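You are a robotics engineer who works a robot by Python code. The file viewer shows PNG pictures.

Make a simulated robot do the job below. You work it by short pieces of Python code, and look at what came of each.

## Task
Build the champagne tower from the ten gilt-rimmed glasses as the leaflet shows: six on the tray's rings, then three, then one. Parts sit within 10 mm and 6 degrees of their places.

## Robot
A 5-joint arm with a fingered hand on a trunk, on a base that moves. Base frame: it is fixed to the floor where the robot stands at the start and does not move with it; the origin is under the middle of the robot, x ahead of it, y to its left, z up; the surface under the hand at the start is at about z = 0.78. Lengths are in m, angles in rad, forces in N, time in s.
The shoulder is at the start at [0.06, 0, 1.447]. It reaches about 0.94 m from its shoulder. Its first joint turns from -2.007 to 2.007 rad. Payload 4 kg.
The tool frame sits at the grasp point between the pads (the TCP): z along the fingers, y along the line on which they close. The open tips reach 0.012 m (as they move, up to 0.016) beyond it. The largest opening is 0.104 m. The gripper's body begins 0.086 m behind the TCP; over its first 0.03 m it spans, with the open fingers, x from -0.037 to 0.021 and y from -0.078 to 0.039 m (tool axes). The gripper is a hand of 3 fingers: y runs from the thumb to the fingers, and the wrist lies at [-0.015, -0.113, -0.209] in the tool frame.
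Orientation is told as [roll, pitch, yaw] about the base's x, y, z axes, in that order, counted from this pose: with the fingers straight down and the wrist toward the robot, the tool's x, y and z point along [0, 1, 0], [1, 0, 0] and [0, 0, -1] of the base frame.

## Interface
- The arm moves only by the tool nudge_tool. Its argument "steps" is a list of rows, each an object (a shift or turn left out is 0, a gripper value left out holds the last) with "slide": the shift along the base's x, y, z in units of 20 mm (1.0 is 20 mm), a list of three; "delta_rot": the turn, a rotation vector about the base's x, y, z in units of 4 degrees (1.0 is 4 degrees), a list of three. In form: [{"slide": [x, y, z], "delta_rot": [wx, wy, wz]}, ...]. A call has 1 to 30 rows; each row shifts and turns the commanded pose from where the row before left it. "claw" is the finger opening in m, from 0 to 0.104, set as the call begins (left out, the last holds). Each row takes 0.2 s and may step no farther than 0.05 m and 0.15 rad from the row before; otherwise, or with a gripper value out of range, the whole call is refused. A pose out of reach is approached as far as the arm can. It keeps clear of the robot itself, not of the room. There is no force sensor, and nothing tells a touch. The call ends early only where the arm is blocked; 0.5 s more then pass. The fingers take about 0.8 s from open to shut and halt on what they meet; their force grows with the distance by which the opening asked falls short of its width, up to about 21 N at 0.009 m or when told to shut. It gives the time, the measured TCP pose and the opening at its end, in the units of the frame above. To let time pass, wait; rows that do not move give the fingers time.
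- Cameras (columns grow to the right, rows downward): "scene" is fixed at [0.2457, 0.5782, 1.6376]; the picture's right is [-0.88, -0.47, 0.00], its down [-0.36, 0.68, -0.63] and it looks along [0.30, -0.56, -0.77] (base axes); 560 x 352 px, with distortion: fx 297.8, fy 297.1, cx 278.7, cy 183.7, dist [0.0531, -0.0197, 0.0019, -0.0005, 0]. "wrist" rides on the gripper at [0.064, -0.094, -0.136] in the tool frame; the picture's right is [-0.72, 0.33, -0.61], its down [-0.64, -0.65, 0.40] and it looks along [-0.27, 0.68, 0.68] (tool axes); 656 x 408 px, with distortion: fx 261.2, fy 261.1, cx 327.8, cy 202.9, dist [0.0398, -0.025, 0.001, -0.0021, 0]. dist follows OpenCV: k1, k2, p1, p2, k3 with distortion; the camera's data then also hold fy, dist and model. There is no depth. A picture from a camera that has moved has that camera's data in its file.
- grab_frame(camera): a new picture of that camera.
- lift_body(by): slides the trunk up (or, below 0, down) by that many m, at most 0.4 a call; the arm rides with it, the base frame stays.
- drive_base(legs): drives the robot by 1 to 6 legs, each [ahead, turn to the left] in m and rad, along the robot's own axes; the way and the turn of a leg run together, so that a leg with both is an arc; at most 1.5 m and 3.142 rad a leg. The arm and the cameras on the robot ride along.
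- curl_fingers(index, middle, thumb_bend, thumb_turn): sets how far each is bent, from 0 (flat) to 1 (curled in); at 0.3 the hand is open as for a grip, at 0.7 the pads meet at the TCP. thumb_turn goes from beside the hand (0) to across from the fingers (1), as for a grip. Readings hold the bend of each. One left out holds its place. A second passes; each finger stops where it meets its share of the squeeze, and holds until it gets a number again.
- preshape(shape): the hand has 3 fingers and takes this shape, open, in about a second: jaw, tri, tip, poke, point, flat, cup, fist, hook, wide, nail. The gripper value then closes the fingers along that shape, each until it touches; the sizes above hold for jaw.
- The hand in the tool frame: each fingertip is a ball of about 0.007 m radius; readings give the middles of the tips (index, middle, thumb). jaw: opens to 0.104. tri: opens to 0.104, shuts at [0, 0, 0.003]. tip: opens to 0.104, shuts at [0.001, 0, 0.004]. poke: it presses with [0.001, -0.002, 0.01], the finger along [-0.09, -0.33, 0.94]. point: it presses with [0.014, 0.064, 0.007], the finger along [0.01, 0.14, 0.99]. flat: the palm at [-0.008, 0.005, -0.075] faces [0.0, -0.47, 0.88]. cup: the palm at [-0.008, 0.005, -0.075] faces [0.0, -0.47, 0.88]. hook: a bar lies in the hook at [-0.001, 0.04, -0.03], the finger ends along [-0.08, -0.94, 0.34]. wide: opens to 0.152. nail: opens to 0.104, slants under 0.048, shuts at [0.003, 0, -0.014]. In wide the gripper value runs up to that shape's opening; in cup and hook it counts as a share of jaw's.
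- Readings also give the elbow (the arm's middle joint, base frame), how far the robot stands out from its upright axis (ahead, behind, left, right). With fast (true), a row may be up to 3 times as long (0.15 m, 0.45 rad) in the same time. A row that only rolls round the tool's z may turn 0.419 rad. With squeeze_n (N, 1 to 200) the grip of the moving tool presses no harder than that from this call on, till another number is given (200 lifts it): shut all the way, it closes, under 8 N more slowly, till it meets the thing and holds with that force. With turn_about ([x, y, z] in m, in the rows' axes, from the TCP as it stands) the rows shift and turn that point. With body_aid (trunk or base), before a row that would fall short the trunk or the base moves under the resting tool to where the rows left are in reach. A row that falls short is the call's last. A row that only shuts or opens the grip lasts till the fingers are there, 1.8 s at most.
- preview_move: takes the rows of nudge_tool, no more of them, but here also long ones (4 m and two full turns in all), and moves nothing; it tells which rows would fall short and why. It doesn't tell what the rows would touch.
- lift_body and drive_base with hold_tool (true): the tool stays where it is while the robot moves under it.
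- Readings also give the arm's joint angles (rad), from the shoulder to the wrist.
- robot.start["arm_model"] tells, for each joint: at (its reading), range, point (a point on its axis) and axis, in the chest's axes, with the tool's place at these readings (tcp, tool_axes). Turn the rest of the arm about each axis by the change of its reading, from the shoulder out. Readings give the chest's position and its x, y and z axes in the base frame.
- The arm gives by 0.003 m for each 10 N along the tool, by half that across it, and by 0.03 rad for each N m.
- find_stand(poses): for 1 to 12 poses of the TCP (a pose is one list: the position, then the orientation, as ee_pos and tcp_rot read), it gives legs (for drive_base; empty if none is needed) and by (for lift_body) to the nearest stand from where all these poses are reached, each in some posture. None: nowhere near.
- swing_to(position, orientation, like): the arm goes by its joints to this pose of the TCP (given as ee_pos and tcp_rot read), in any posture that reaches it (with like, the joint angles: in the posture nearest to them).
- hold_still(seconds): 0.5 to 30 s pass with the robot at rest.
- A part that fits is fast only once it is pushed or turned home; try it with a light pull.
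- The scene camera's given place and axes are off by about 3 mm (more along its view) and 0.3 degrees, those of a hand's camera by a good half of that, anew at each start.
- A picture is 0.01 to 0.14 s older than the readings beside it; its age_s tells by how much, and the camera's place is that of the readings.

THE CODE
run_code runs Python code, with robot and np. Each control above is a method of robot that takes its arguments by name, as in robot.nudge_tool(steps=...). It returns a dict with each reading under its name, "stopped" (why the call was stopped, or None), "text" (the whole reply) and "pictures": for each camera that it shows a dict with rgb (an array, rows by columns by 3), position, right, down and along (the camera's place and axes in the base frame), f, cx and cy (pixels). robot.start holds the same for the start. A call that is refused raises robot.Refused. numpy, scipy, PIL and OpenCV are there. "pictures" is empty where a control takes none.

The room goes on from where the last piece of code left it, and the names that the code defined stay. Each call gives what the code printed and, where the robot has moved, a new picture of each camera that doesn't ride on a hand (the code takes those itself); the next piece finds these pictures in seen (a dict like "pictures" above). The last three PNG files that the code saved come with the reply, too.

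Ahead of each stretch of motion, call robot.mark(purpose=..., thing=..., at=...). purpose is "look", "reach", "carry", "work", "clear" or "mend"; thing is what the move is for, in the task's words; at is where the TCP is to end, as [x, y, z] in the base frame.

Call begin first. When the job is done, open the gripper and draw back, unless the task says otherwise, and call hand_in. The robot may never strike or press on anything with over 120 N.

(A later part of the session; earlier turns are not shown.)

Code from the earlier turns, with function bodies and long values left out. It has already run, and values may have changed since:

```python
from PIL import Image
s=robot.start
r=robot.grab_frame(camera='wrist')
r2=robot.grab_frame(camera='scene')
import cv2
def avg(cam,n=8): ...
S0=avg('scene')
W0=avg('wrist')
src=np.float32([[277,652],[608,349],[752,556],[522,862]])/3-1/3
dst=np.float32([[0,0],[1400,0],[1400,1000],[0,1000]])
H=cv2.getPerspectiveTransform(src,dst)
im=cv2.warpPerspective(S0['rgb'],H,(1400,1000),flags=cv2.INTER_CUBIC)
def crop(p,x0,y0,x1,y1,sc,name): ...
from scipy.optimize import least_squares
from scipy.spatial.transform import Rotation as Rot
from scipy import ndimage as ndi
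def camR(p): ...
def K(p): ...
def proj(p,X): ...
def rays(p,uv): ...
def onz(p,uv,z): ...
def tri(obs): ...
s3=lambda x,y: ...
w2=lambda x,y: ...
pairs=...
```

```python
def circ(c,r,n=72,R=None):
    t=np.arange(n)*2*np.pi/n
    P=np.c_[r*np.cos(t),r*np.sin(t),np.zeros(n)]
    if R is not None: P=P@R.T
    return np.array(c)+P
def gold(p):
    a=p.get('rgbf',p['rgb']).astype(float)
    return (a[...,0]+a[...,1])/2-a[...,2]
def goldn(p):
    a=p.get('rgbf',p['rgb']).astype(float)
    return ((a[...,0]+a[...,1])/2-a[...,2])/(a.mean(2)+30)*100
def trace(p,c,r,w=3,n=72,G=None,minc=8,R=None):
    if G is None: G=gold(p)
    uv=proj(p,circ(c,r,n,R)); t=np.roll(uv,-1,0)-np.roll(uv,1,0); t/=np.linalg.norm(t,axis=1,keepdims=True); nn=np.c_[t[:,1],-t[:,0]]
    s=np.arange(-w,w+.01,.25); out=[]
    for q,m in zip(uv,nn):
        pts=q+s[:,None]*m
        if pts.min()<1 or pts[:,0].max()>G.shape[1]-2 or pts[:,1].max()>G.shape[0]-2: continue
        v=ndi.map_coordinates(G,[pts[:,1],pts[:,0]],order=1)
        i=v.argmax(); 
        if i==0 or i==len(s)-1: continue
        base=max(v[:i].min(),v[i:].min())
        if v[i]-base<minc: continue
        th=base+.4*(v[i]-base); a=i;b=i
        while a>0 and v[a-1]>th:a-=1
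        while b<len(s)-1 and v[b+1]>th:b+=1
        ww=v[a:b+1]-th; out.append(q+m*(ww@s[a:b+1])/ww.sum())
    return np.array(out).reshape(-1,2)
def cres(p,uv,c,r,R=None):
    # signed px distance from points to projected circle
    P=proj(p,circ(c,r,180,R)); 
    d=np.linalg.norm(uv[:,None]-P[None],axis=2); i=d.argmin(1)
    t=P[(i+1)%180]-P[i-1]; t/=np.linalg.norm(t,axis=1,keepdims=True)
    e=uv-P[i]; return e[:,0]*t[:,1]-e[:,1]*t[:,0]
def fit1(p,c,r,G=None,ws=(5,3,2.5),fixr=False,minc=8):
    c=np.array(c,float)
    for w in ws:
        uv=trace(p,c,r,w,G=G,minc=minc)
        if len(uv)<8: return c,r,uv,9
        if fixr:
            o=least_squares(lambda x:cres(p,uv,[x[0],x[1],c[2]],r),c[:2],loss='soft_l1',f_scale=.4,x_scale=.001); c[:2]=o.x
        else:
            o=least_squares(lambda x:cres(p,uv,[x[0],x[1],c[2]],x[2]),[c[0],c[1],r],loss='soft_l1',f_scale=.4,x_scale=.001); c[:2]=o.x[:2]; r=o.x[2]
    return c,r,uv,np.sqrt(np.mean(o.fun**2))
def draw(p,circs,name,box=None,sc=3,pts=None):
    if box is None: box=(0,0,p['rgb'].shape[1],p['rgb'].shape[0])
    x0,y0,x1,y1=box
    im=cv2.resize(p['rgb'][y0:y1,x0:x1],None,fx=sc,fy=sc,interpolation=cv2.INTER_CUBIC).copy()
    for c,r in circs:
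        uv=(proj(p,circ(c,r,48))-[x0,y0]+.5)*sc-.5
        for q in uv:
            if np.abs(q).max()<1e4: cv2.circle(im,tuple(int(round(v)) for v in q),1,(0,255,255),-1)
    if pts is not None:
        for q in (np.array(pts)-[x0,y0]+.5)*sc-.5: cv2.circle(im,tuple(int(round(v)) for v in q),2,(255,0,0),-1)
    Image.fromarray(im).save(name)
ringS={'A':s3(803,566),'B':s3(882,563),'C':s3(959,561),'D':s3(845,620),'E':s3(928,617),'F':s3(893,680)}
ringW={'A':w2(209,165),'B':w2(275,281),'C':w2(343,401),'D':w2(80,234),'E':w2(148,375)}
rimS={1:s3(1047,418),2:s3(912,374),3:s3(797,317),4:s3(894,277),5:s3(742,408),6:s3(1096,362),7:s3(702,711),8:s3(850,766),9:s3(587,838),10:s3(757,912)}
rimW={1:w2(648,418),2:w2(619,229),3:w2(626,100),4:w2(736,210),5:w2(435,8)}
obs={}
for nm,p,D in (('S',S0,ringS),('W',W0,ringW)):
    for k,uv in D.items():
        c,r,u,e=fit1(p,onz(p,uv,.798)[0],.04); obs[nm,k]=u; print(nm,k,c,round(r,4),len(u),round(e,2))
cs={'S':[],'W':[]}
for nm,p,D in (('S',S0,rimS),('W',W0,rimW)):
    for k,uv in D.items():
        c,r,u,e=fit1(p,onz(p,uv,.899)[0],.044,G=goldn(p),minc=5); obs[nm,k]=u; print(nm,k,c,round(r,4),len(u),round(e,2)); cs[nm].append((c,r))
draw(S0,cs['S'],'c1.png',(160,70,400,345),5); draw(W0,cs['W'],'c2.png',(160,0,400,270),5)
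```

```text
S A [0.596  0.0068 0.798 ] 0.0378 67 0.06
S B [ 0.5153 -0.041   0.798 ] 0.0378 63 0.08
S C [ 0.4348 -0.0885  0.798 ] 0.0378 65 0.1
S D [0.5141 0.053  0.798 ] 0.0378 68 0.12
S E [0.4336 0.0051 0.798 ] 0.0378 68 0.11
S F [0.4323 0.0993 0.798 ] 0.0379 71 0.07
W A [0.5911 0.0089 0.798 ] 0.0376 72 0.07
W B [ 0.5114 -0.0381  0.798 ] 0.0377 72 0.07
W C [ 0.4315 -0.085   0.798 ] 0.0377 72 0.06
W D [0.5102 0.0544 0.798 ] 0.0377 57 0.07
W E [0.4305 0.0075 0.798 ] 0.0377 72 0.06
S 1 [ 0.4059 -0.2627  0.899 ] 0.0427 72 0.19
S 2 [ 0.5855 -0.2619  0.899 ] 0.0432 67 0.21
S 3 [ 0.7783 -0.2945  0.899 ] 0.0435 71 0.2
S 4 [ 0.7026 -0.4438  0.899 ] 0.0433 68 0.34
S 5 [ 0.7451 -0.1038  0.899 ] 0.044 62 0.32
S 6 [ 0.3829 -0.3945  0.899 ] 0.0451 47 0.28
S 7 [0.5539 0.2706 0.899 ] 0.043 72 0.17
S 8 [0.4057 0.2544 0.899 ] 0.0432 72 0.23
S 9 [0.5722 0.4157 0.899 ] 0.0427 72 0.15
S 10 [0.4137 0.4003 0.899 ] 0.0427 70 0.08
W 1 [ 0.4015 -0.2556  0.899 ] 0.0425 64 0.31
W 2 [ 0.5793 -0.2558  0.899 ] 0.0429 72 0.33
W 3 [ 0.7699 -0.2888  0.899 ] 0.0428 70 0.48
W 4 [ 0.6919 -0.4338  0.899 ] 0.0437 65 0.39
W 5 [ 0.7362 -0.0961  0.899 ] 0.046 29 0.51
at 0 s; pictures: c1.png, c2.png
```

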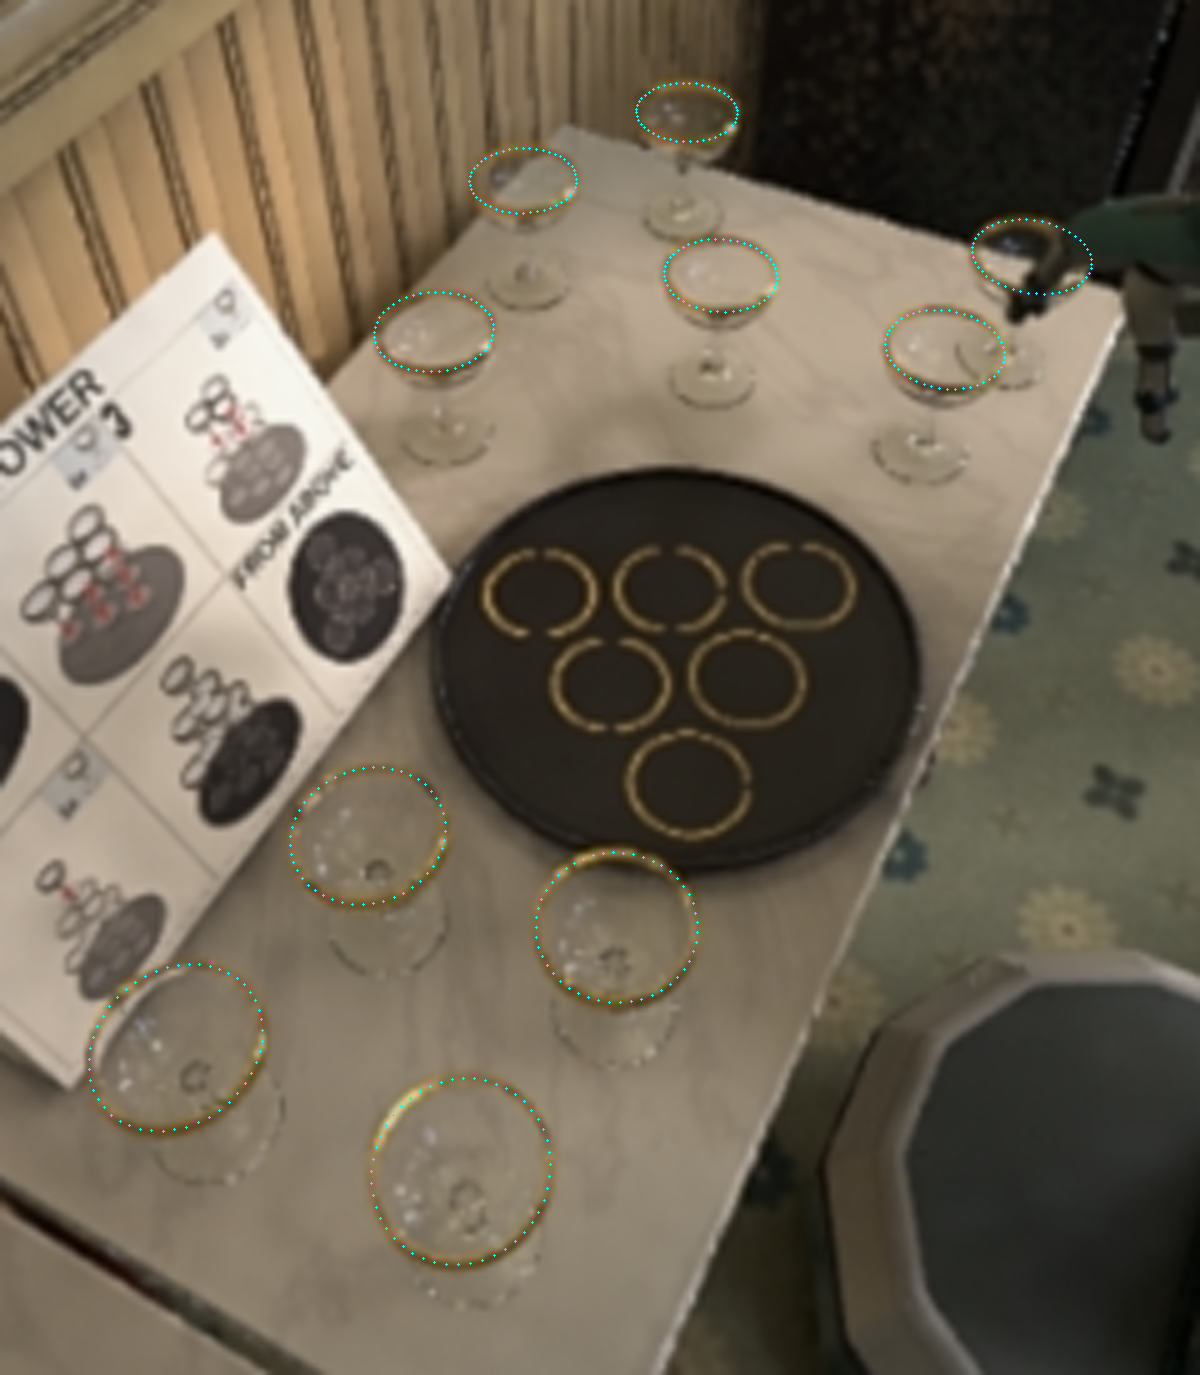

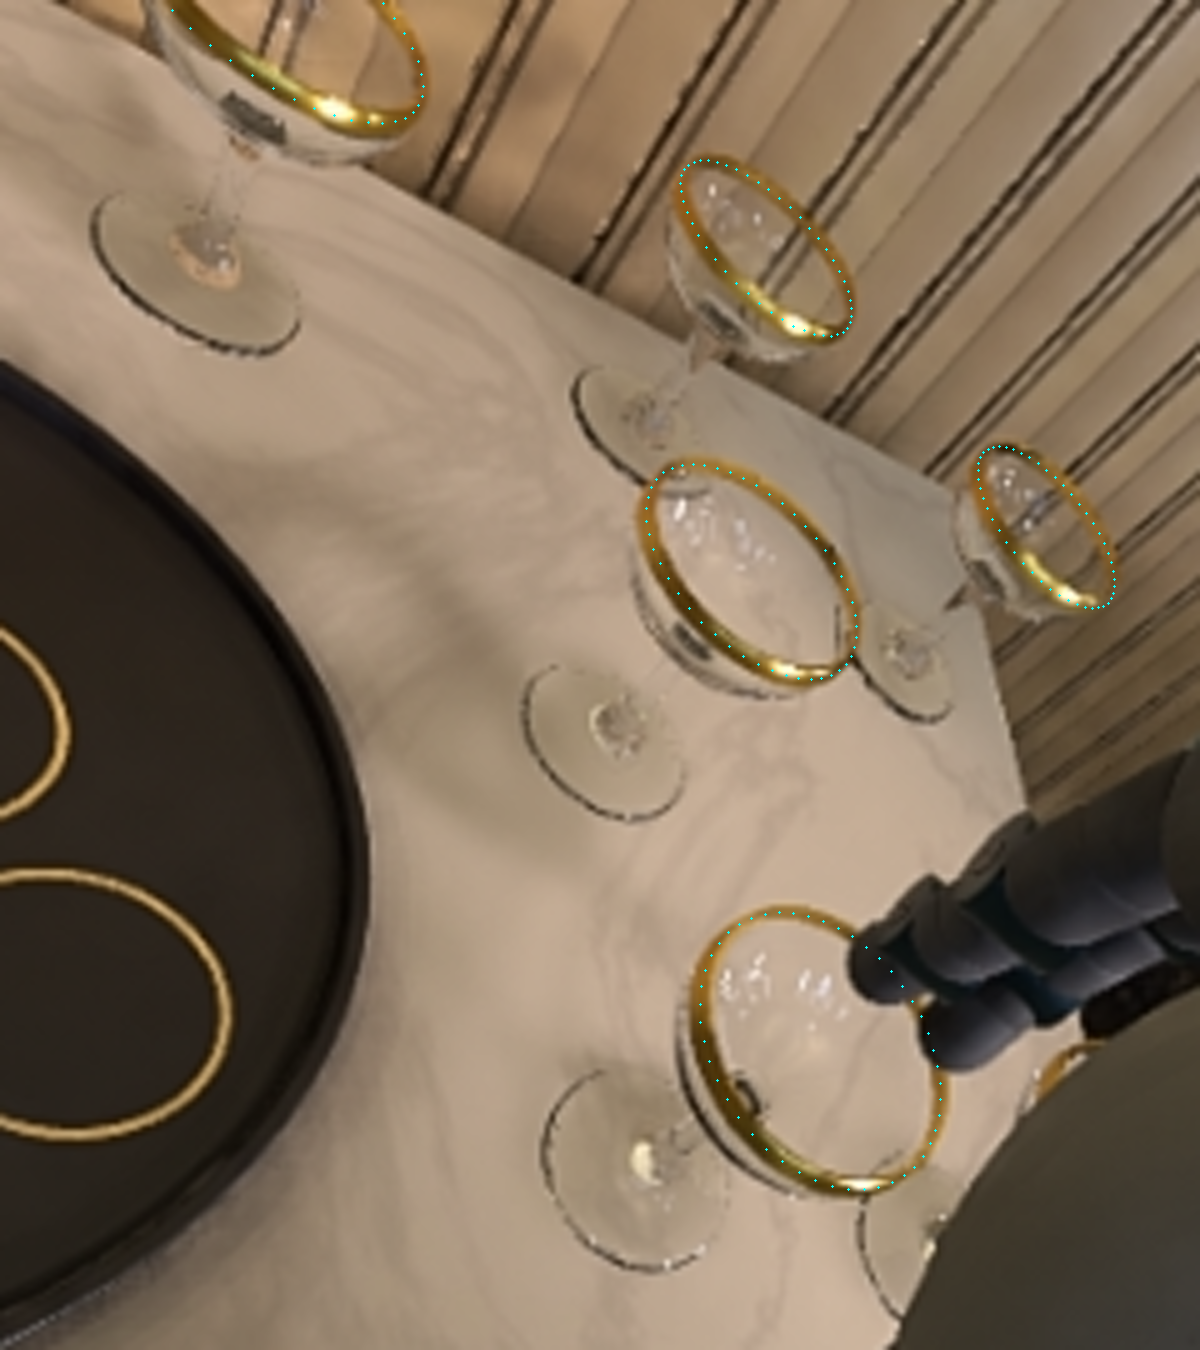

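```python
am=robot.start['arm_model']
AT=np.array(am['at']);PT=np.array(am['point']);AX=np.array(am['axis']);TCP0=np.array(am['tcp']);RT0=np.array(am['tool_axes']).T
JI=[0,1,3,5,6]; RNG=np.array(am['range'])[JI]
R00=np.array([[0,1,0],[1,0,0],[0,0,-1.]]).T
def rpy2R(e): return Rot.from_euler('xyz',e).as_matrix()@R00
def R2rpy(R): return Rot.from_matrix(R@R00.T).as_euler('xyz')
print(RT0, rpy2R(robot.start['tcp_rot']))
u,_,vt=np.linalg.svd(RT0);RT0=u@vt
def fk(q,chest,allp=False):
    R=np.eye(3);t=np.zeros(3);ps=[]
    for qi,j in zip(q,JI):
        ps.append(R@PT[j]+t+chest)
        Rj=Rot.from_rotvec(AX[j]/np.linalg.norm(AX[j])*(qi-AT[j])).as_matrix()
        t=R@(PT[j]-Rj@PT[j])+t; R=R@Rj
    if allp: return R@TCP0+t+chest,R@RT0,ps
    return R@TCP0+t+chest,R@RT0
Rt=rpy2R(robot.start['tcp_rot']);pt=np.array(robot.start['ee_pos'])
print('mount',Rt.T@(W0['position']-pt), camR(W0)@Rt)
print('roll axis in tool',RT0.T@AX[6])
def adj(p,d):
    q=dict(p); R=camR(p); q['position']=np.array(p['position'])+R.T@d[:3]
    R2=Rot.from_rotvec(d[3:]).as_matrix()@R; q['right'],q['down'],q['along']=R2
    return q
PITCH=0.0935
def ringpos(c,th,pitch):
    a=pitch/np.sqrt(3); D={'A':(2*a,0),'B':(a,-60),'D':(a,60),'E':(a,180),'C':(2*a,-120),'F':(2*a,120)}
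    return {k:np.array([c[0]+r*np.cos(np.radians(t)+th),c[1]+r*np.sin(np.radians(t)+th),c[2]]) for k,(r,t) in D.items()}
gl0={k:onz(S0,rimS[k],.899)[0][:2] for k in rimS}
def unpack(x): return x[:6],x[6:12],x[12:15],x[15],x[16],x[17],x[18],x[19],x[20:].reshape(-1,2)
def res(x):
    ds,dw,c,th,pi_,rr,zr,rg,g=unpack(x); P={'S':adj(S0,ds),'W':adj(W0,dw)}; rp=ringpos(c,th,pi_); o=[]
    for (nm,k),uv in obs.items():
        if isinstance(k,str): o.append(cres(P[nm],uv,rp[k],rr)/.25)
        else: o.append(cres(P[nm],uv,[*g[k-1],zr],rg)/1.0)
    o.append(ds/[.003,.003,.005,.005,.005,.005]); o.append(dw/[.002,.002,.003,.004,.004,.004])
    return np.concatenate(o)
x0=np.r_[np.zeros(12),.486,.007,.798,0,.0935,.0377,.899,.0428,np.array([gl0[k] for k in range(1,11)]).ravel()]
o=least_squares(res,x0,x_scale=.001,loss='soft_l1')
ds,dw,c,th,pi_,rr,zr,rg,g=unpack(o.x); print(ds,dw,c,th,pi_,rr,zr,rg,g,sep='\n')
print(np.sqrt(np.diag(np.linalg.inv(o.jac.T@o.jac)))[:22])
S1=adj(S0,ds);W1=adj(W0,dw)
for k,(a,b) in pairs.items(): print(k,*tri([(S1,a),(W1,b)]))
print('leaf corner',tri([(S1,s3(752,556)),(W1,w2(207,88))]))
print('table corner',tri([(S1,s3(818,285)),(W1,w2(712,196))]))
print(onz(S1,[s3(522,862),s3(752,556),s3(1155,385),s3(865,1050),s3(325,825),s3(818,285)],.792))
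```

```text
[[ 0.5613  0.8276  0.0033]
 [ 0.8276 -0.5613  0.005 ]
 [ 0.006  -0.0001 -1.    ]] [[ 0.5613  0.8276  0.0031]
 [ 0.8276 -0.5613  0.0027]
 [ 0.004   0.001  -1.    ]]
mount [ 0.0647 -0.0959 -0.137 ] [[-0.721   0.324  -0.6125]
 [-0.6386 -0.6538  0.4059]
 [-0.2689  0.6838  0.6783]]
roll axis in tool [0.     0.6018 0.7987]
[-0.0009 -0.001   0.0006  0.008  -0.0015 -0.0001]
[-0.0002  0.0006 -0.0004  0.0014  0.0058  0.0019]
[0.4843 0.011  0.794 ]
0.01119079596835876
0.09336674025351721
0.03796572878879273
0.8935784117418841
0.043117636886897674
[[ 0.4028 -0.2571]
 [ 0.5824 -0.2561]
 [ 0.7738 -0.2881]
 [ 0.6961 -0.4343]
 [ 0.74   -0.098 ]
 [ 0.3806 -0.3877]
 [ 0.5524  0.2737]
 [ 0.4038  0.2574]
 [ 0.5713  0.419 ]
 [ 0.4122  0.4035]]
[0.0025 0.0022 0.0046 0.0016 0.0023 0.0027 0.0018 0.0019 0.0029 0.002  0.0016 0.0022 0.0027 0.0024 0.0041 0.0032 0.0007 0.0003 0.0036 0.0003 0.0026
 0.0035]
ringA [0.5921 0.0136 0.7935] [array([0.07, 0.17]), array([ 0.38, -0.36])]
ringB [ 0.5099 -0.0336  0.7957] [array([0.07, 0.13]), array([ 0.28, -0.31])]
ringC [ 0.4298 -0.0805  0.7949] [array([0.09, 0.13]), array([ 0.26, -0.39])]
ringD [0.5119 0.0582 0.7918] [array([0.06, 0.1 ]), array([ 0.24, -0.28])]
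ringE [0.4286 0.0122 0.7954] [array([0.14, 0.17]), array([ 0.42, -0.61])]
rim1 [ 0.4006 -0.2517  0.8988] [array([0.03, 0.36]), array([ 0.75, -0.55])]
foot1 [ 0.4009 -0.2538  0.7904] [array([-0.02, -0.04]), array([-0.06,  0.08])]
rim2 [ 0.5808 -0.2539  0.8941] [array([-0.05,  0.47]), array([ 0.93, -0.45])]
foot2 [ 0.5799 -0.253   0.7896] [array([-0.  , -0.01]), array([-0.02,  0.01])]
rim3 [ 0.7664 -0.2846  0.8971] [array([-0.07,  0.4 ]), array([ 0.72, -0.29])]
rim4 [ 0.6918 -0.4294  0.8959] [array([-0.21,  0.54]), array([ 1.03, -0.23])]
foot5 [ 0.7376 -0.0963  0.7893] [array([-0.01, -0.04]), array([-0.08,  0.05])]
leaf corner (array([0.656 , 0.0278, 0.7956]), [array([-0.22, -0.66]), array([-1.39,  1.16])])
table corner (array([ 0.8614, -0.5204,  0.7866]), [array([ 0.68, -1.93]), array([-3.11,  0.71])])
[[ 0.6525  0.4443  0.792 ]
 [ 0.6555  0.0277  0.792 ]
 [ 0.3119 -0.5104  0.792 ]
 [ 0.297   0.4323  0.792 ]
 [ 0.8429  0.5024  0.792 ]
 [ 0.8528 -0.4981  0.792 ]]
at 0 s; pictures: none, as the robot has not moved
```

```python
AROLL=RT0.T@AX[6]; AROLL/=np.linalg.norm(AROLL)
WR=RT0.T@(PT[5]-TCP0); print('wrist in tool',WR)
SH=np.array([0.06,0.])
def Rz(a): return Rot.from_rotvec([0,0,a]).as_matrix()
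def toolR(p,phi=0.):
    Rb=Rot.from_rotvec([phi,0,0]).as_matrix()@R00
    a=Rb@AROLL; off=np.arctan2(a[1],a[0]); yaw=0
    for _ in range(25):
        w=np.array(p)+Rz(yaw)@Rb@WR
        yaw=np.arctan2(w[1]-SH[1],w[0]-SH[0])-off
    return Rz(yaw)@Rb
def gyaw(R): return np.degrees(np.arctan2(R[1,1],R[0,1]))
def ik(p,R,cz,q0=None):
    ch=np.array([0,0,cz]); q0=AT[JI] if q0 is None else q0
    def f(q):
        pp,RR=fk(q,ch); return np.r_[pp-p,.2*Rot.from_matrix(RR@R.T).as_rotvec()]
    o=least_squares(f,np.clip(q0,RNG[:,0]+1e-4,RNG[:,1]-1e-4),bounds=(RNG[:,0],RNG[:,1])); return o.x,np.linalg.norm(o.fun)
GL={k:g[k-1].copy() for k in range(1,11)}
RP=ringpos(c,th,pi_)
for k,v in RP.items(): print(k,v,[round(gyaw(toolR(v,np.radians(f))),1) for f in (-12,0,12)])
for cz in (1.447,1.33,1.25,1.2):
    print('chest',cz)
    for nm,p in [(k,[*GL[k],.885]) for k in (1,3,4,5,9)]+[('3up',[*GL[3],1.0]),('C',[*RP['C'][:2],1.03]),('Q',[.458,-.036,1.12]),('top',[.484,.011,1.14]),('start',pt)]:
        q,e=ik(np.array(p),toolR(p),cz); print('  ',nm,q,round(e,4), fk(q,np.array([0,0,cz]),True)[2][2])
prof=lambda d:0.044*np.sqrt(max(0,1-(d/0.042)**2))
draw(W1,[([*tri([(S1,pairs[k][0]),(W1,pairs[k][1])])[0][:2],z],r) for k in ('foot1','foot2','foot5') for z,r in ((.790,.035),(.898,.044),(.868,.033))],'c1.png',(160,0,400,270),5)
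```

```text
wrist in tool [-0.0151 -0.1135 -0.2092]
A [0.5921 0.0122 0.794 ] [np.float64(16.5), np.float64(-0.3), np.float64(-16.9)]
B [ 0.5118 -0.0354  0.794 ] [np.float64(10.6), np.float64(-6.4), np.float64(-23.2)]
D [0.5107 0.0579 0.794 ] [np.float64(22.4), np.float64(5.4), np.float64(-11.4)]
E [0.4304 0.0104 0.794 ] [np.float64(16.6), np.float64(-0.7), np.float64(-17.8)]
C [ 0.4314 -0.083   0.794 ] [np.float64(2.5), np.float64(-14.9), np.float64(-31.9)]
F [0.4294 0.1037 0.794 ] [np.float64(30.7), np.float64(13.4), np.float64(-3.6)]
chest 1.447
   1 [ 0.6786  1.453   1.8681 -0.8254  0.0001] 0.0 [ 0.3257 -0.2143  1.4498]
   3 [0.4039 1.9809 0.2147 0.2057 0.004 ] 0.0405 [ 0.3324 -0.1164  1.2775]
   4 [0.6193 1.9808 0.2147 0.2051 0.0041] 0.0409 [ 0.3012 -0.172   1.2775]
   5 [0.1649 1.7397 0.7487 0.0073 0.0001] 0.0 [ 0.3837 -0.0539  1.3531]
   9 [-0.6638  1.6571  0.9509 -0.1122  0.0001] 0.0 [0.3237 0.2063 1.3805]
   3up [0.4031 1.7921 0.2473 0.4563 0.0001] 0.0 [ 0.3569 -0.1267  1.3361]
   C [ 0.2594  1.0182  2.3454 -0.8679  0.0001] 0.0 [ 0.3581 -0.0791  1.5933]
   Q [ 0.1278  0.6957  2.4395 -0.6394  0.0001] 0.0 [ 0.3042 -0.0314  1.6836]
   top [ 0.0095  0.6389  2.3871 -0.5303  0.0001] 0.0 [ 0.2924 -0.0022  1.6972]
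   start [ 0.5886  1.1727  2.5565 -1.2335  0.0001] 0.0 [ 0.3322 -0.1817  1.5441]
chest 1.33
   1 [ 0.6786  1.0997  2.1597 -0.7636  0.0001] 0.0 [ 0.3086 -0.2005  1.4508]
   3 [0.4031 1.758  0.3088 0.4289 0.0001] 0.0 [ 0.3602 -0.1281  1.2302]
   4 [0.6186 1.7743 0.2765 0.4449 0.0001] 0.0 [ 0.3246 -0.1883  1.2249]
   5 [ 0.1649  1.3626  1.1694 -0.0363  0.0001] 0.0 [ 0.3951 -0.0558  1.3636]
   9 [-0.6638  1.3071  1.3097 -0.121   0.0001] 0.0 [0.3257 0.2078 1.3824]
   3up [0.4031 1.338  0.8117 0.3461 0.0001] 0.0 [ 0.3716 -0.1329  1.372 ]
   C [ 0.2594  0.5843  2.5261 -0.6146  0.0001] 0.0 [ 0.2711 -0.056   1.5925]
   Q [ 0.1278  0.2661  2.5136 -0.2839  0.0001] 0.0 [ 0.1843 -0.016   1.6476]
   top [ 0.0095  0.2461  2.4339 -0.1842  0.0001] 0.0 [ 0.179  -0.0011  1.6501]
   start [ 0.5854  0.6107  2.5656 -0.4691 -0.0091] 0.0619 [ 0.2477 -0.1245  1.5866]
chest 1.25
   1 [ 0.6786  0.8395  2.3025 -0.6462  0.0001] 0.0 [ 0.2761 -0.1742  1.4488]
   3 [0.4031 1.4274 0.7367 0.3316 0.0001] 0.0 [ 0.3738 -0.1339  1.2615]
   4 [0.6186 1.4299 0.7316 0.3342 0.0001] 0.0 [ 0.338  -0.1979  1.2607]
   5 [0.1649 1.1605 1.3198 0.0155 0.0001] 0.0 [ 0.3817 -0.0536  1.3511]
   9 [-0.6638  1.1054  1.4499 -0.0595  0.0001] 0.0 [0.3121 0.1972 1.3689]
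   3up [0.4031 1.1725 0.9006 0.4227 0.0001] 0.0 [ 0.361  -0.1284  1.3472]
   C [ 0.2593  0.2717  2.5656 -0.3361 -0.0002] 0.0015 [ 0.1829 -0.0326  1.5669]
   Q [0.1278 0.012  2.4797 0.0041 0.0001] 0.0 [ 0.1012 -0.0053  1.5889]
   top [0.0095 0.0249 2.386  0.0848 0.0001] 0.0 [ 0.1059 -0.0004  1.5884]
   start [ 0.5858  0.2285  2.5656 -0.0263 -0.0137] 0.0719 [ 0.1544 -0.0626  1.5721]
chest 1.2
   1 [ 0.6786  0.6698  2.3655 -0.5395  0.0001] 0.0 [ 0.2468 -0.1507  1.4429]
   3 [0.4031 1.3033 0.8361 0.3563 0.0001] 0.0 [ 0.3701 -0.1323  1.2537]
   4 [0.6186 1.3054 0.8318 0.3586 0.0001] 0.0 [ 0.3347 -0.1956  1.253 ]
   5 [0.1649 1.0471 1.3791 0.0696 0.0001] 0.0 [ 0.3683 -0.0513  1.3374]
   9 [-0.6638  0.9898  1.5063 -0.0004  0.0001] 0.0 [0.2996 0.1874 1.355 ]
   3up [0.4031 1.0911 0.9109 0.4938 0.0001] 0.0 [ 0.3528 -0.1249  1.3235]
   C [ 0.2594  0.0886  2.5642 -0.1571  0.0001] 0.0 [ 0.1251 -0.0173  1.5348]
   Q [ 0.1278 -0.1119  2.4253  0.1824  0.0001] 0.0 [0.0593 0.0001 1.5415]
   top [ 0.0095 -0.0807  2.3255  0.251   0.0001] 0.0 [ 0.0699 -0.0001  1.5413]
   start [ 0.5863  0.0075  2.5656  0.1831 -0.0139] 0.0681 [ 0.0933 -0.0221  1.5391]
at 0 s; pictures: c1.png
```

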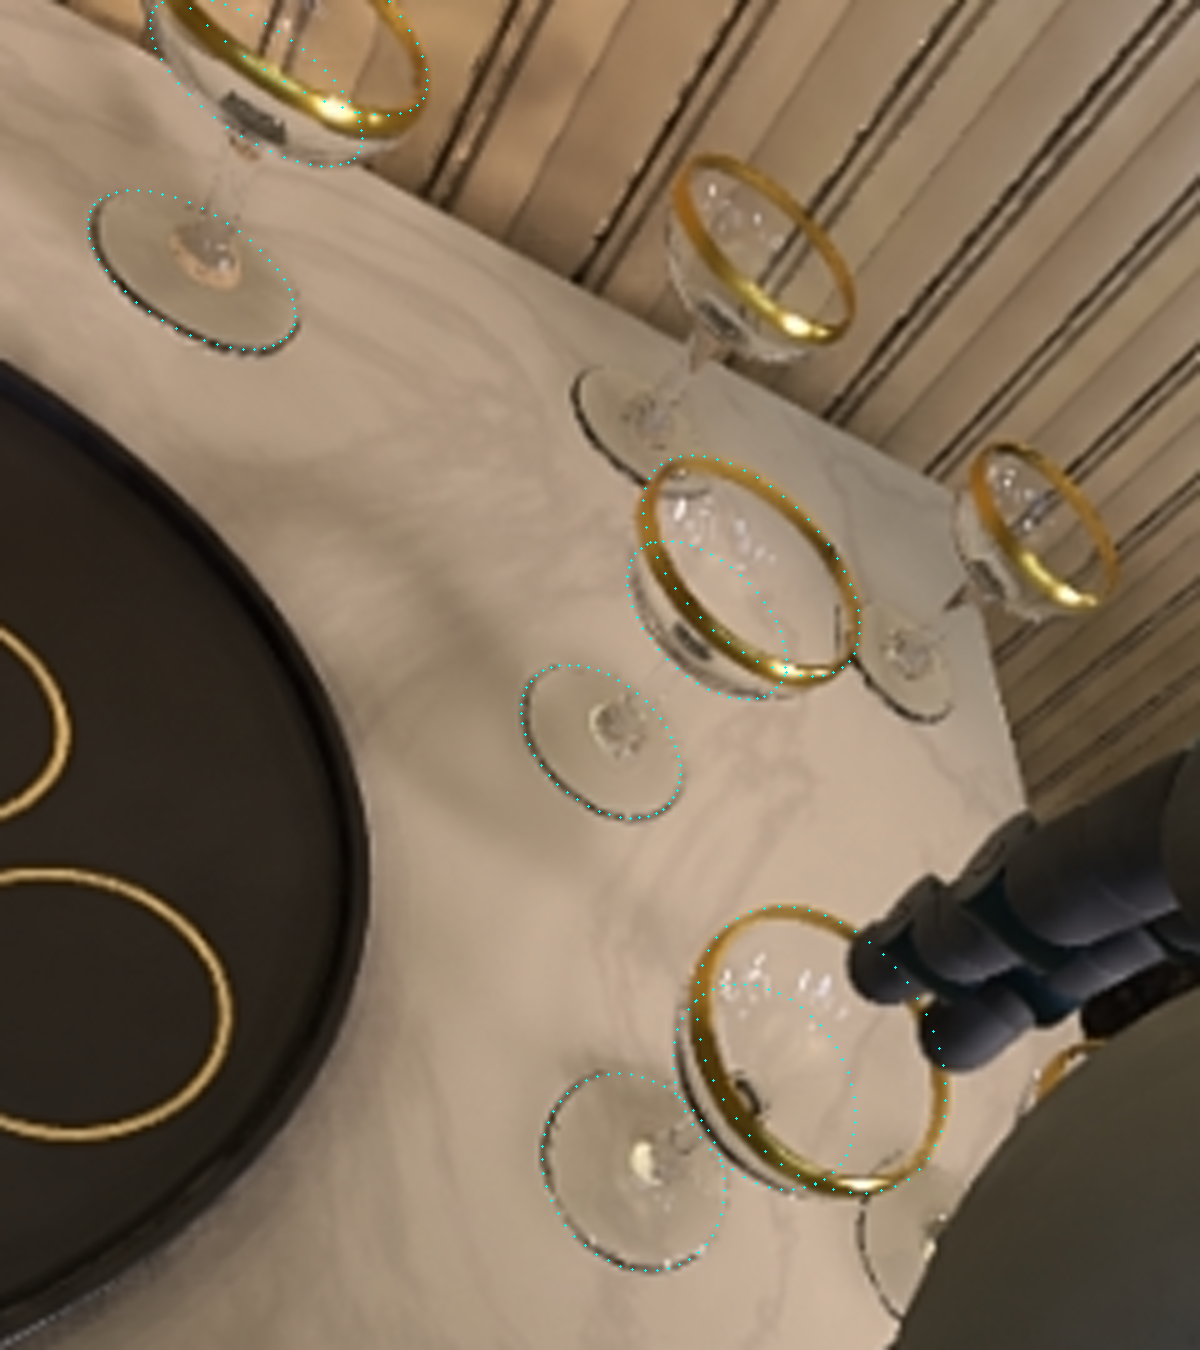

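```python
from scipy.interpolate import interp1d
import math
class ST: pass
st=ST(); st.p=np.array(robot.start['ee_pos']); st.R=rpy2R(robot.start['tcp_rot']); st.phi=0.; st.last=robot.start
LOG=[]; VIEWS=[]
def bez(P,n=200):
    P=np.array(P,float); t=np.linspace(0,1,n)[:,None]; m=len(P)-1
    return sum(math.comb(m,i)*t**i*(1-t)**(m-i)*P[i] for i in range(m+1))
def timed(path,vmax,acc,v0=0.02,v1=0.01):
    path=np.array(path); s=np.r_[0,np.cumsum(np.linalg.norm(np.diff(path,axis=0),axis=1))]
    keep=np.r_[True,np.diff(s)>1e-9]; path=path[keep]; s=s[keep]
    ss=np.linspace(0,s[-1],400)
    v=np.minimum(vmax,np.minimum(np.sqrt(v0**2+2*acc*ss),np.sqrt(v1**2+2*acc*(s[-1]-ss))))
    t=np.r_[0,np.cumsum(np.diff(ss)/((v[1:]+v[:-1])/2))]; n=max(1,int(np.ceil(t[-1]/.2)))
    sk=np.interp(np.linspace(0,t[-1],n+1)[1:],t,ss)
    return interp1d(s,path,axis=0)(np.minimum(sk,s[-1])),sk/s[-1]
def mkrows(pts,phis):
    rows=[];p=st.p;R=st.R
    for q,f in zip(pts,phis):
        R2=toolR(q,f); rows.append({'slide':((q-p)/.02).tolist(),'delta_rot':(Rot.from_matrix(R2@R.T).as_rotvec()/np.radians(4)).tolist()}); p=q;R=R2
    return rows,p,R
def meas(r): return np.array(r['ee_pos']),rpy2R(r['tcp_rot'])
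def report(r):
    p,R=meas(r); st.last=r; LOG.append(r)
    print('t',r['time_s'],'pos',p,'err mm',np.round((p-st.p)*1e3,1),'rot err deg',np.round(np.degrees(Rot.from_matrix(R@st.R.T).as_rotvec()),2),'w',r['gripper_width'],'stop',r['stopped'],'chest',r['chest position'])
def go(path,phi=None,vmax=.2,acc=.3,win=(0.1,.85),dry=False,v0=.02,v1=.01,**kw):
    phi=st.phi if phi is None else phi
    pts,u=timed(path,vmax,acc,v0,v1)
    a=np.clip((u-win[0])/(win[1]-win[0]),0,1); phis=st.phi+(phi-st.phi)*(3*a*a-2*a**3)
    rows,p,R=mkrows(pts,phis)
    if dry: print(len(rows),robot.preview_move(steps=rows)['text']); return pts
    r=robot.nudge_tool(steps=rows,**kw); st.p,st.R,st.phi=p,R,phi; report(r); return r
def snap(n=4):
    ps=[robot.grab_frame(camera='wrist') for _ in range(n)]
    ps=ps[1:] if n>1 else ps
    p=dict(ps[-1]['pictures']['wrist']); p['rgbf']=np.mean([q['pictures']['wrist']['rgb'].astype(float) for q in ps],0); p['rgb']=np.clip(p['rgbf'],0,255).astype(np.uint8)
    r=ps[-1] if 'ee_pos' in ps[-1] else st.last
    p['tp'],p['tR']=meas(r); p['tips']=np.array(r['fingertips']); p['cmd']=(st.p.copy(),st.R.copy()); VIEWS.append(p); return p
tgt=np.array([*GL[1],.935])
path=bez([st.p,st.p+[.05,-.055,-.005],tgt+[0,0,.06],tgt])
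go(path,dry=True)
robot.mark(purpose='reach',thing='first glass',at=[*GL[1].tolist(),.889])
r=go(path)
print(r['text'])
V=snap(); print(robot.grab_frame(camera='wrist').keys())
print('mount',V['tR'].T@(V['position']-V['tp']), camR(V)@V['tR'])
Va=adj(V,dw)
draw(Va,[([*GL[k],zr],rg) for k in GL]+[(RP[k],rr) for k in 'ABCE'],'c1.png',sc=3,pts=proj(Va,V['tp']+V['tips']@V['tR'].T))
```

```text
8 every row is in reach
fingertips at the last pose, as now bent (base frame): [[0.451, -0.288, 0.932], [0.442, -0.302, 0.931], [0.357, -0.219, 0.933]]
t 2.1 pos [ 0.402  -0.2557  0.9359] err mm [-0.8  1.4  0.9] rot err deg [ 0.01 -0.08  0.15] w 0.1036 stop None chest [0.0012, 0.0005, 1.4466]
time_s: 2.1
ee_pos: [0.402, -0.2557, 0.9359]
tcp_rot: [0.001, -0.001, -0.676]
gripper_width: 0.1036
shape: jaw
bend: [0.3, 0.3, 0.3, 0.97]
fingertips: [[0.0057, 0.0584, 0.0029], [-0.0109, 0.0588, 0.0042], [-0.0004, -0.0581, 0.0017]]
joint angles: [0.677, 1.302, 0.0, 2.009, 0.0, -0.817, 0.0]
elbow: [0.3223, -0.2103, 1.5039]
joints allow a turn about the tool's z of: [0.0, 0.0]
trunk travel left (down, up): [-0.96, 0.03]
robot x, y, heading: [-0.0036, -0.0018, -0.002]
stands out: [0.463, 0.286, 0.326, 0.326]
chest position: [0.0012, 0.0005, 1.4466]
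chest axes: [[1.0, 0.0, -0.0001], [0.0, 1.0, 0.0001], [0.0001, -0.0001, 1.0]]
dict_keys(['stopped', 'text', 'taken', 'pictures'])
mount [ 0.0641 -0.0924 -0.1367] [[-0.7191  0.3244 -0.6145]
 [-0.6399 -0.6539  0.4036]
 [-0.2709  0.6835  0.6778]]
at 2 s; pictures: scene, c1.png
```

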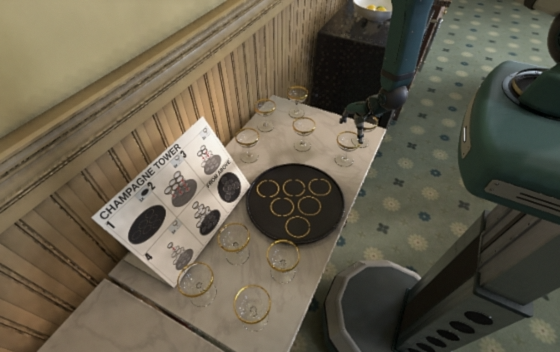

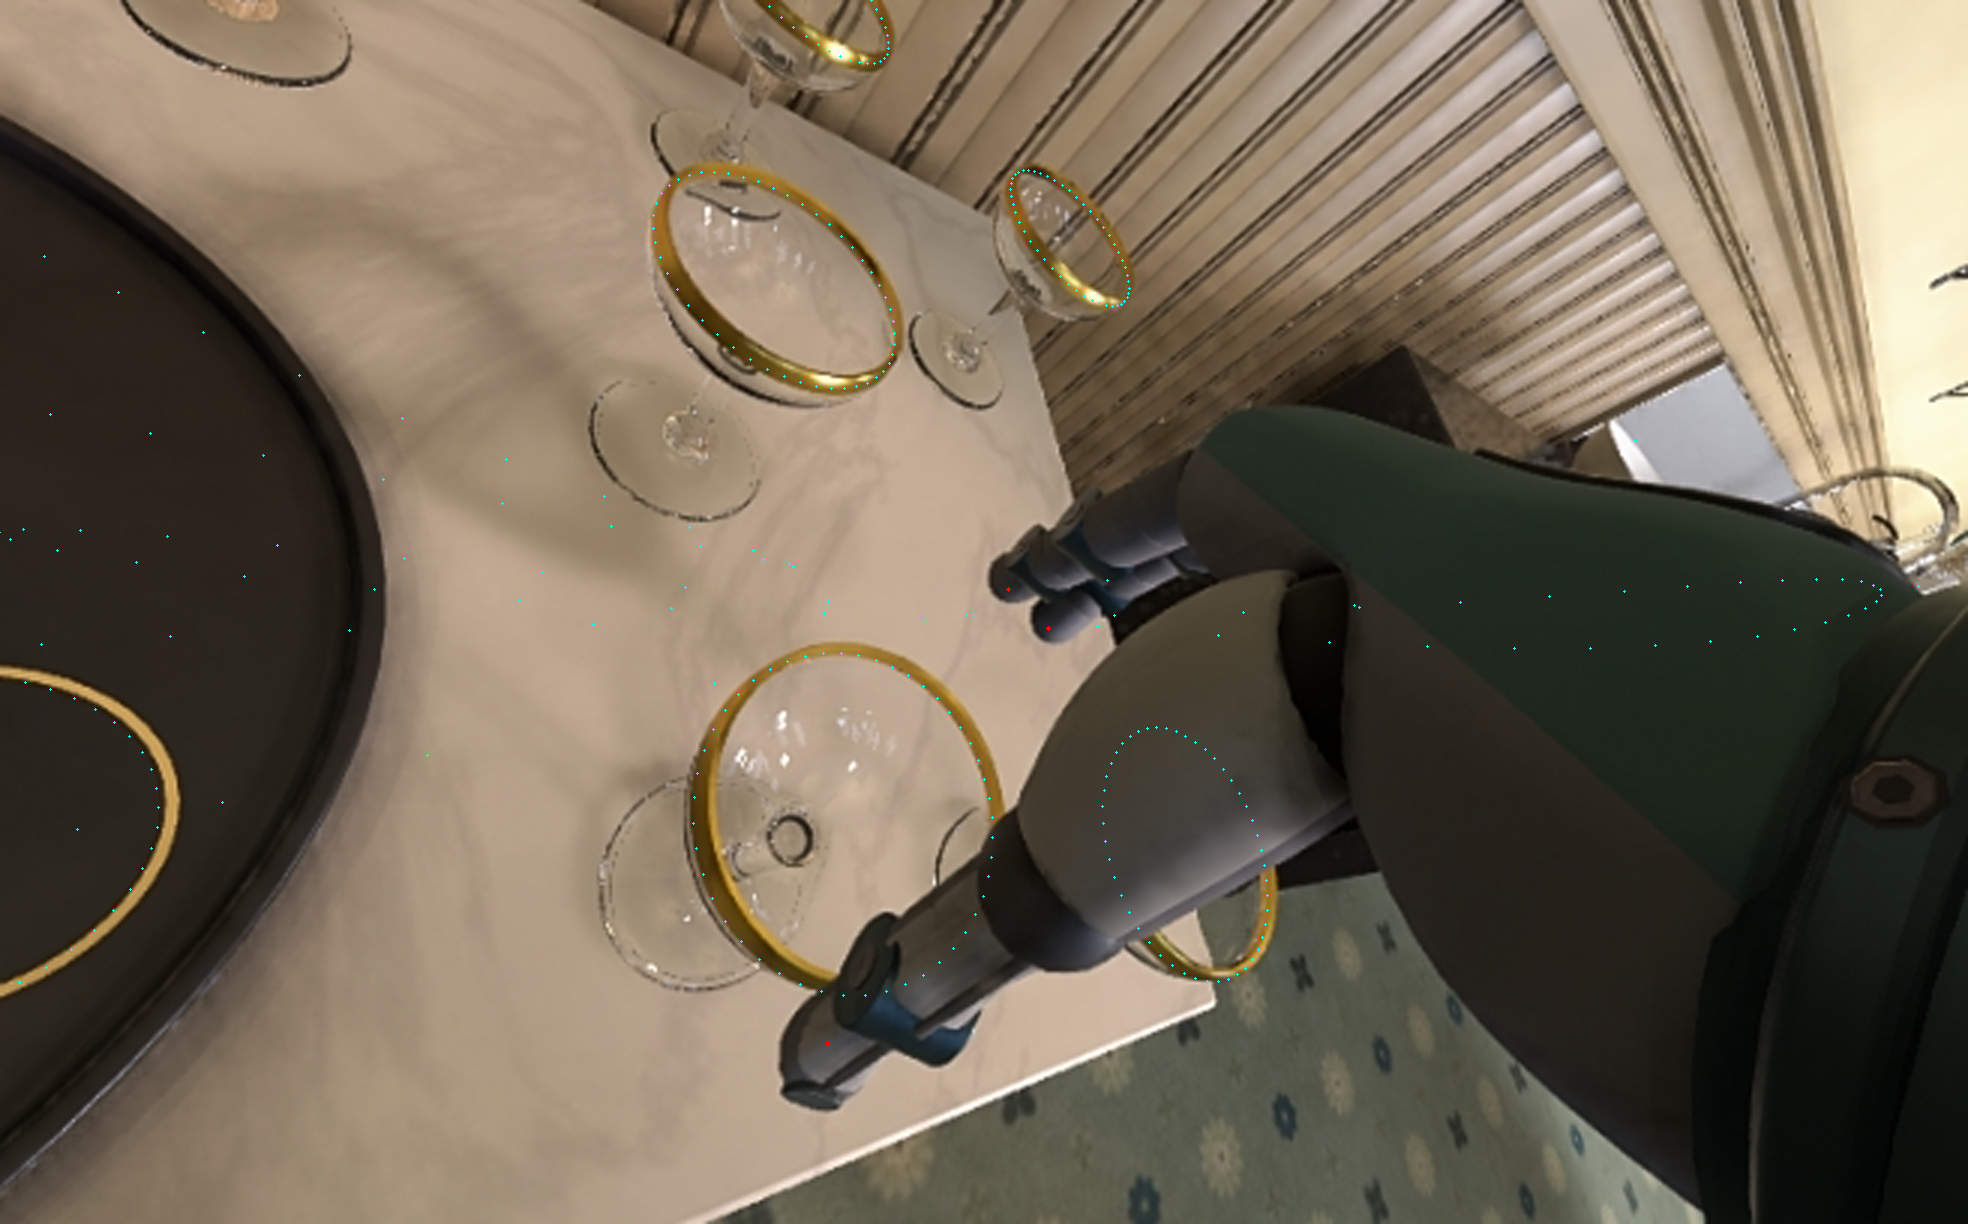

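```python
W0['tp'],W0['tR']=meas(robot.start); W0['joints']=robot.start['joint angles']; V['joints']=st.last['joint angles']
for p in (W0,V):
    pp,RR=fk(np.array(p['joints'])[JI],np.array([0.0011,0.0005,1.4466])); print('fk',pp,'read',p['tp'],'mount by fk',RR.T@(p['position']-pp),np.degrees(Rot.from_matrix(RR@p['tR'].T).as_rotvec()))
print(robot.grab_frame(camera='wrist')['text'])
def sat(p):
    a=p.get('rgbf',p['rgb']).astype(float)
    return (np.minimum(a[...,0],a[...,1]*1.25)-a[...,2])/(a[...,0]+15)*100
Image.fromarray(np.clip(cv2.resize(sat(V),None,fx=2,fy=2)*3,0,255).astype(np.uint8)).save('c1.png')
crop(V,220,150,400,390,6,'c2.png')
```

```text
fk [ 0.2983 -0.1391  1.0197] read [ 0.2973 -0.1403  1.0191] mount by fk [ 0.0634 -0.0961 -0.1363] [ 0.105  -0.0526 -0.    ]
fk [ 0.4041 -0.2559  0.9359] read [ 0.402  -0.2557  0.9359] mount by fk [ 0.0627 -0.0941 -0.1369] [-0.0715  0.0018 -0.0583]
taken
at 2 s; pictures: c1.png, c2.png
```

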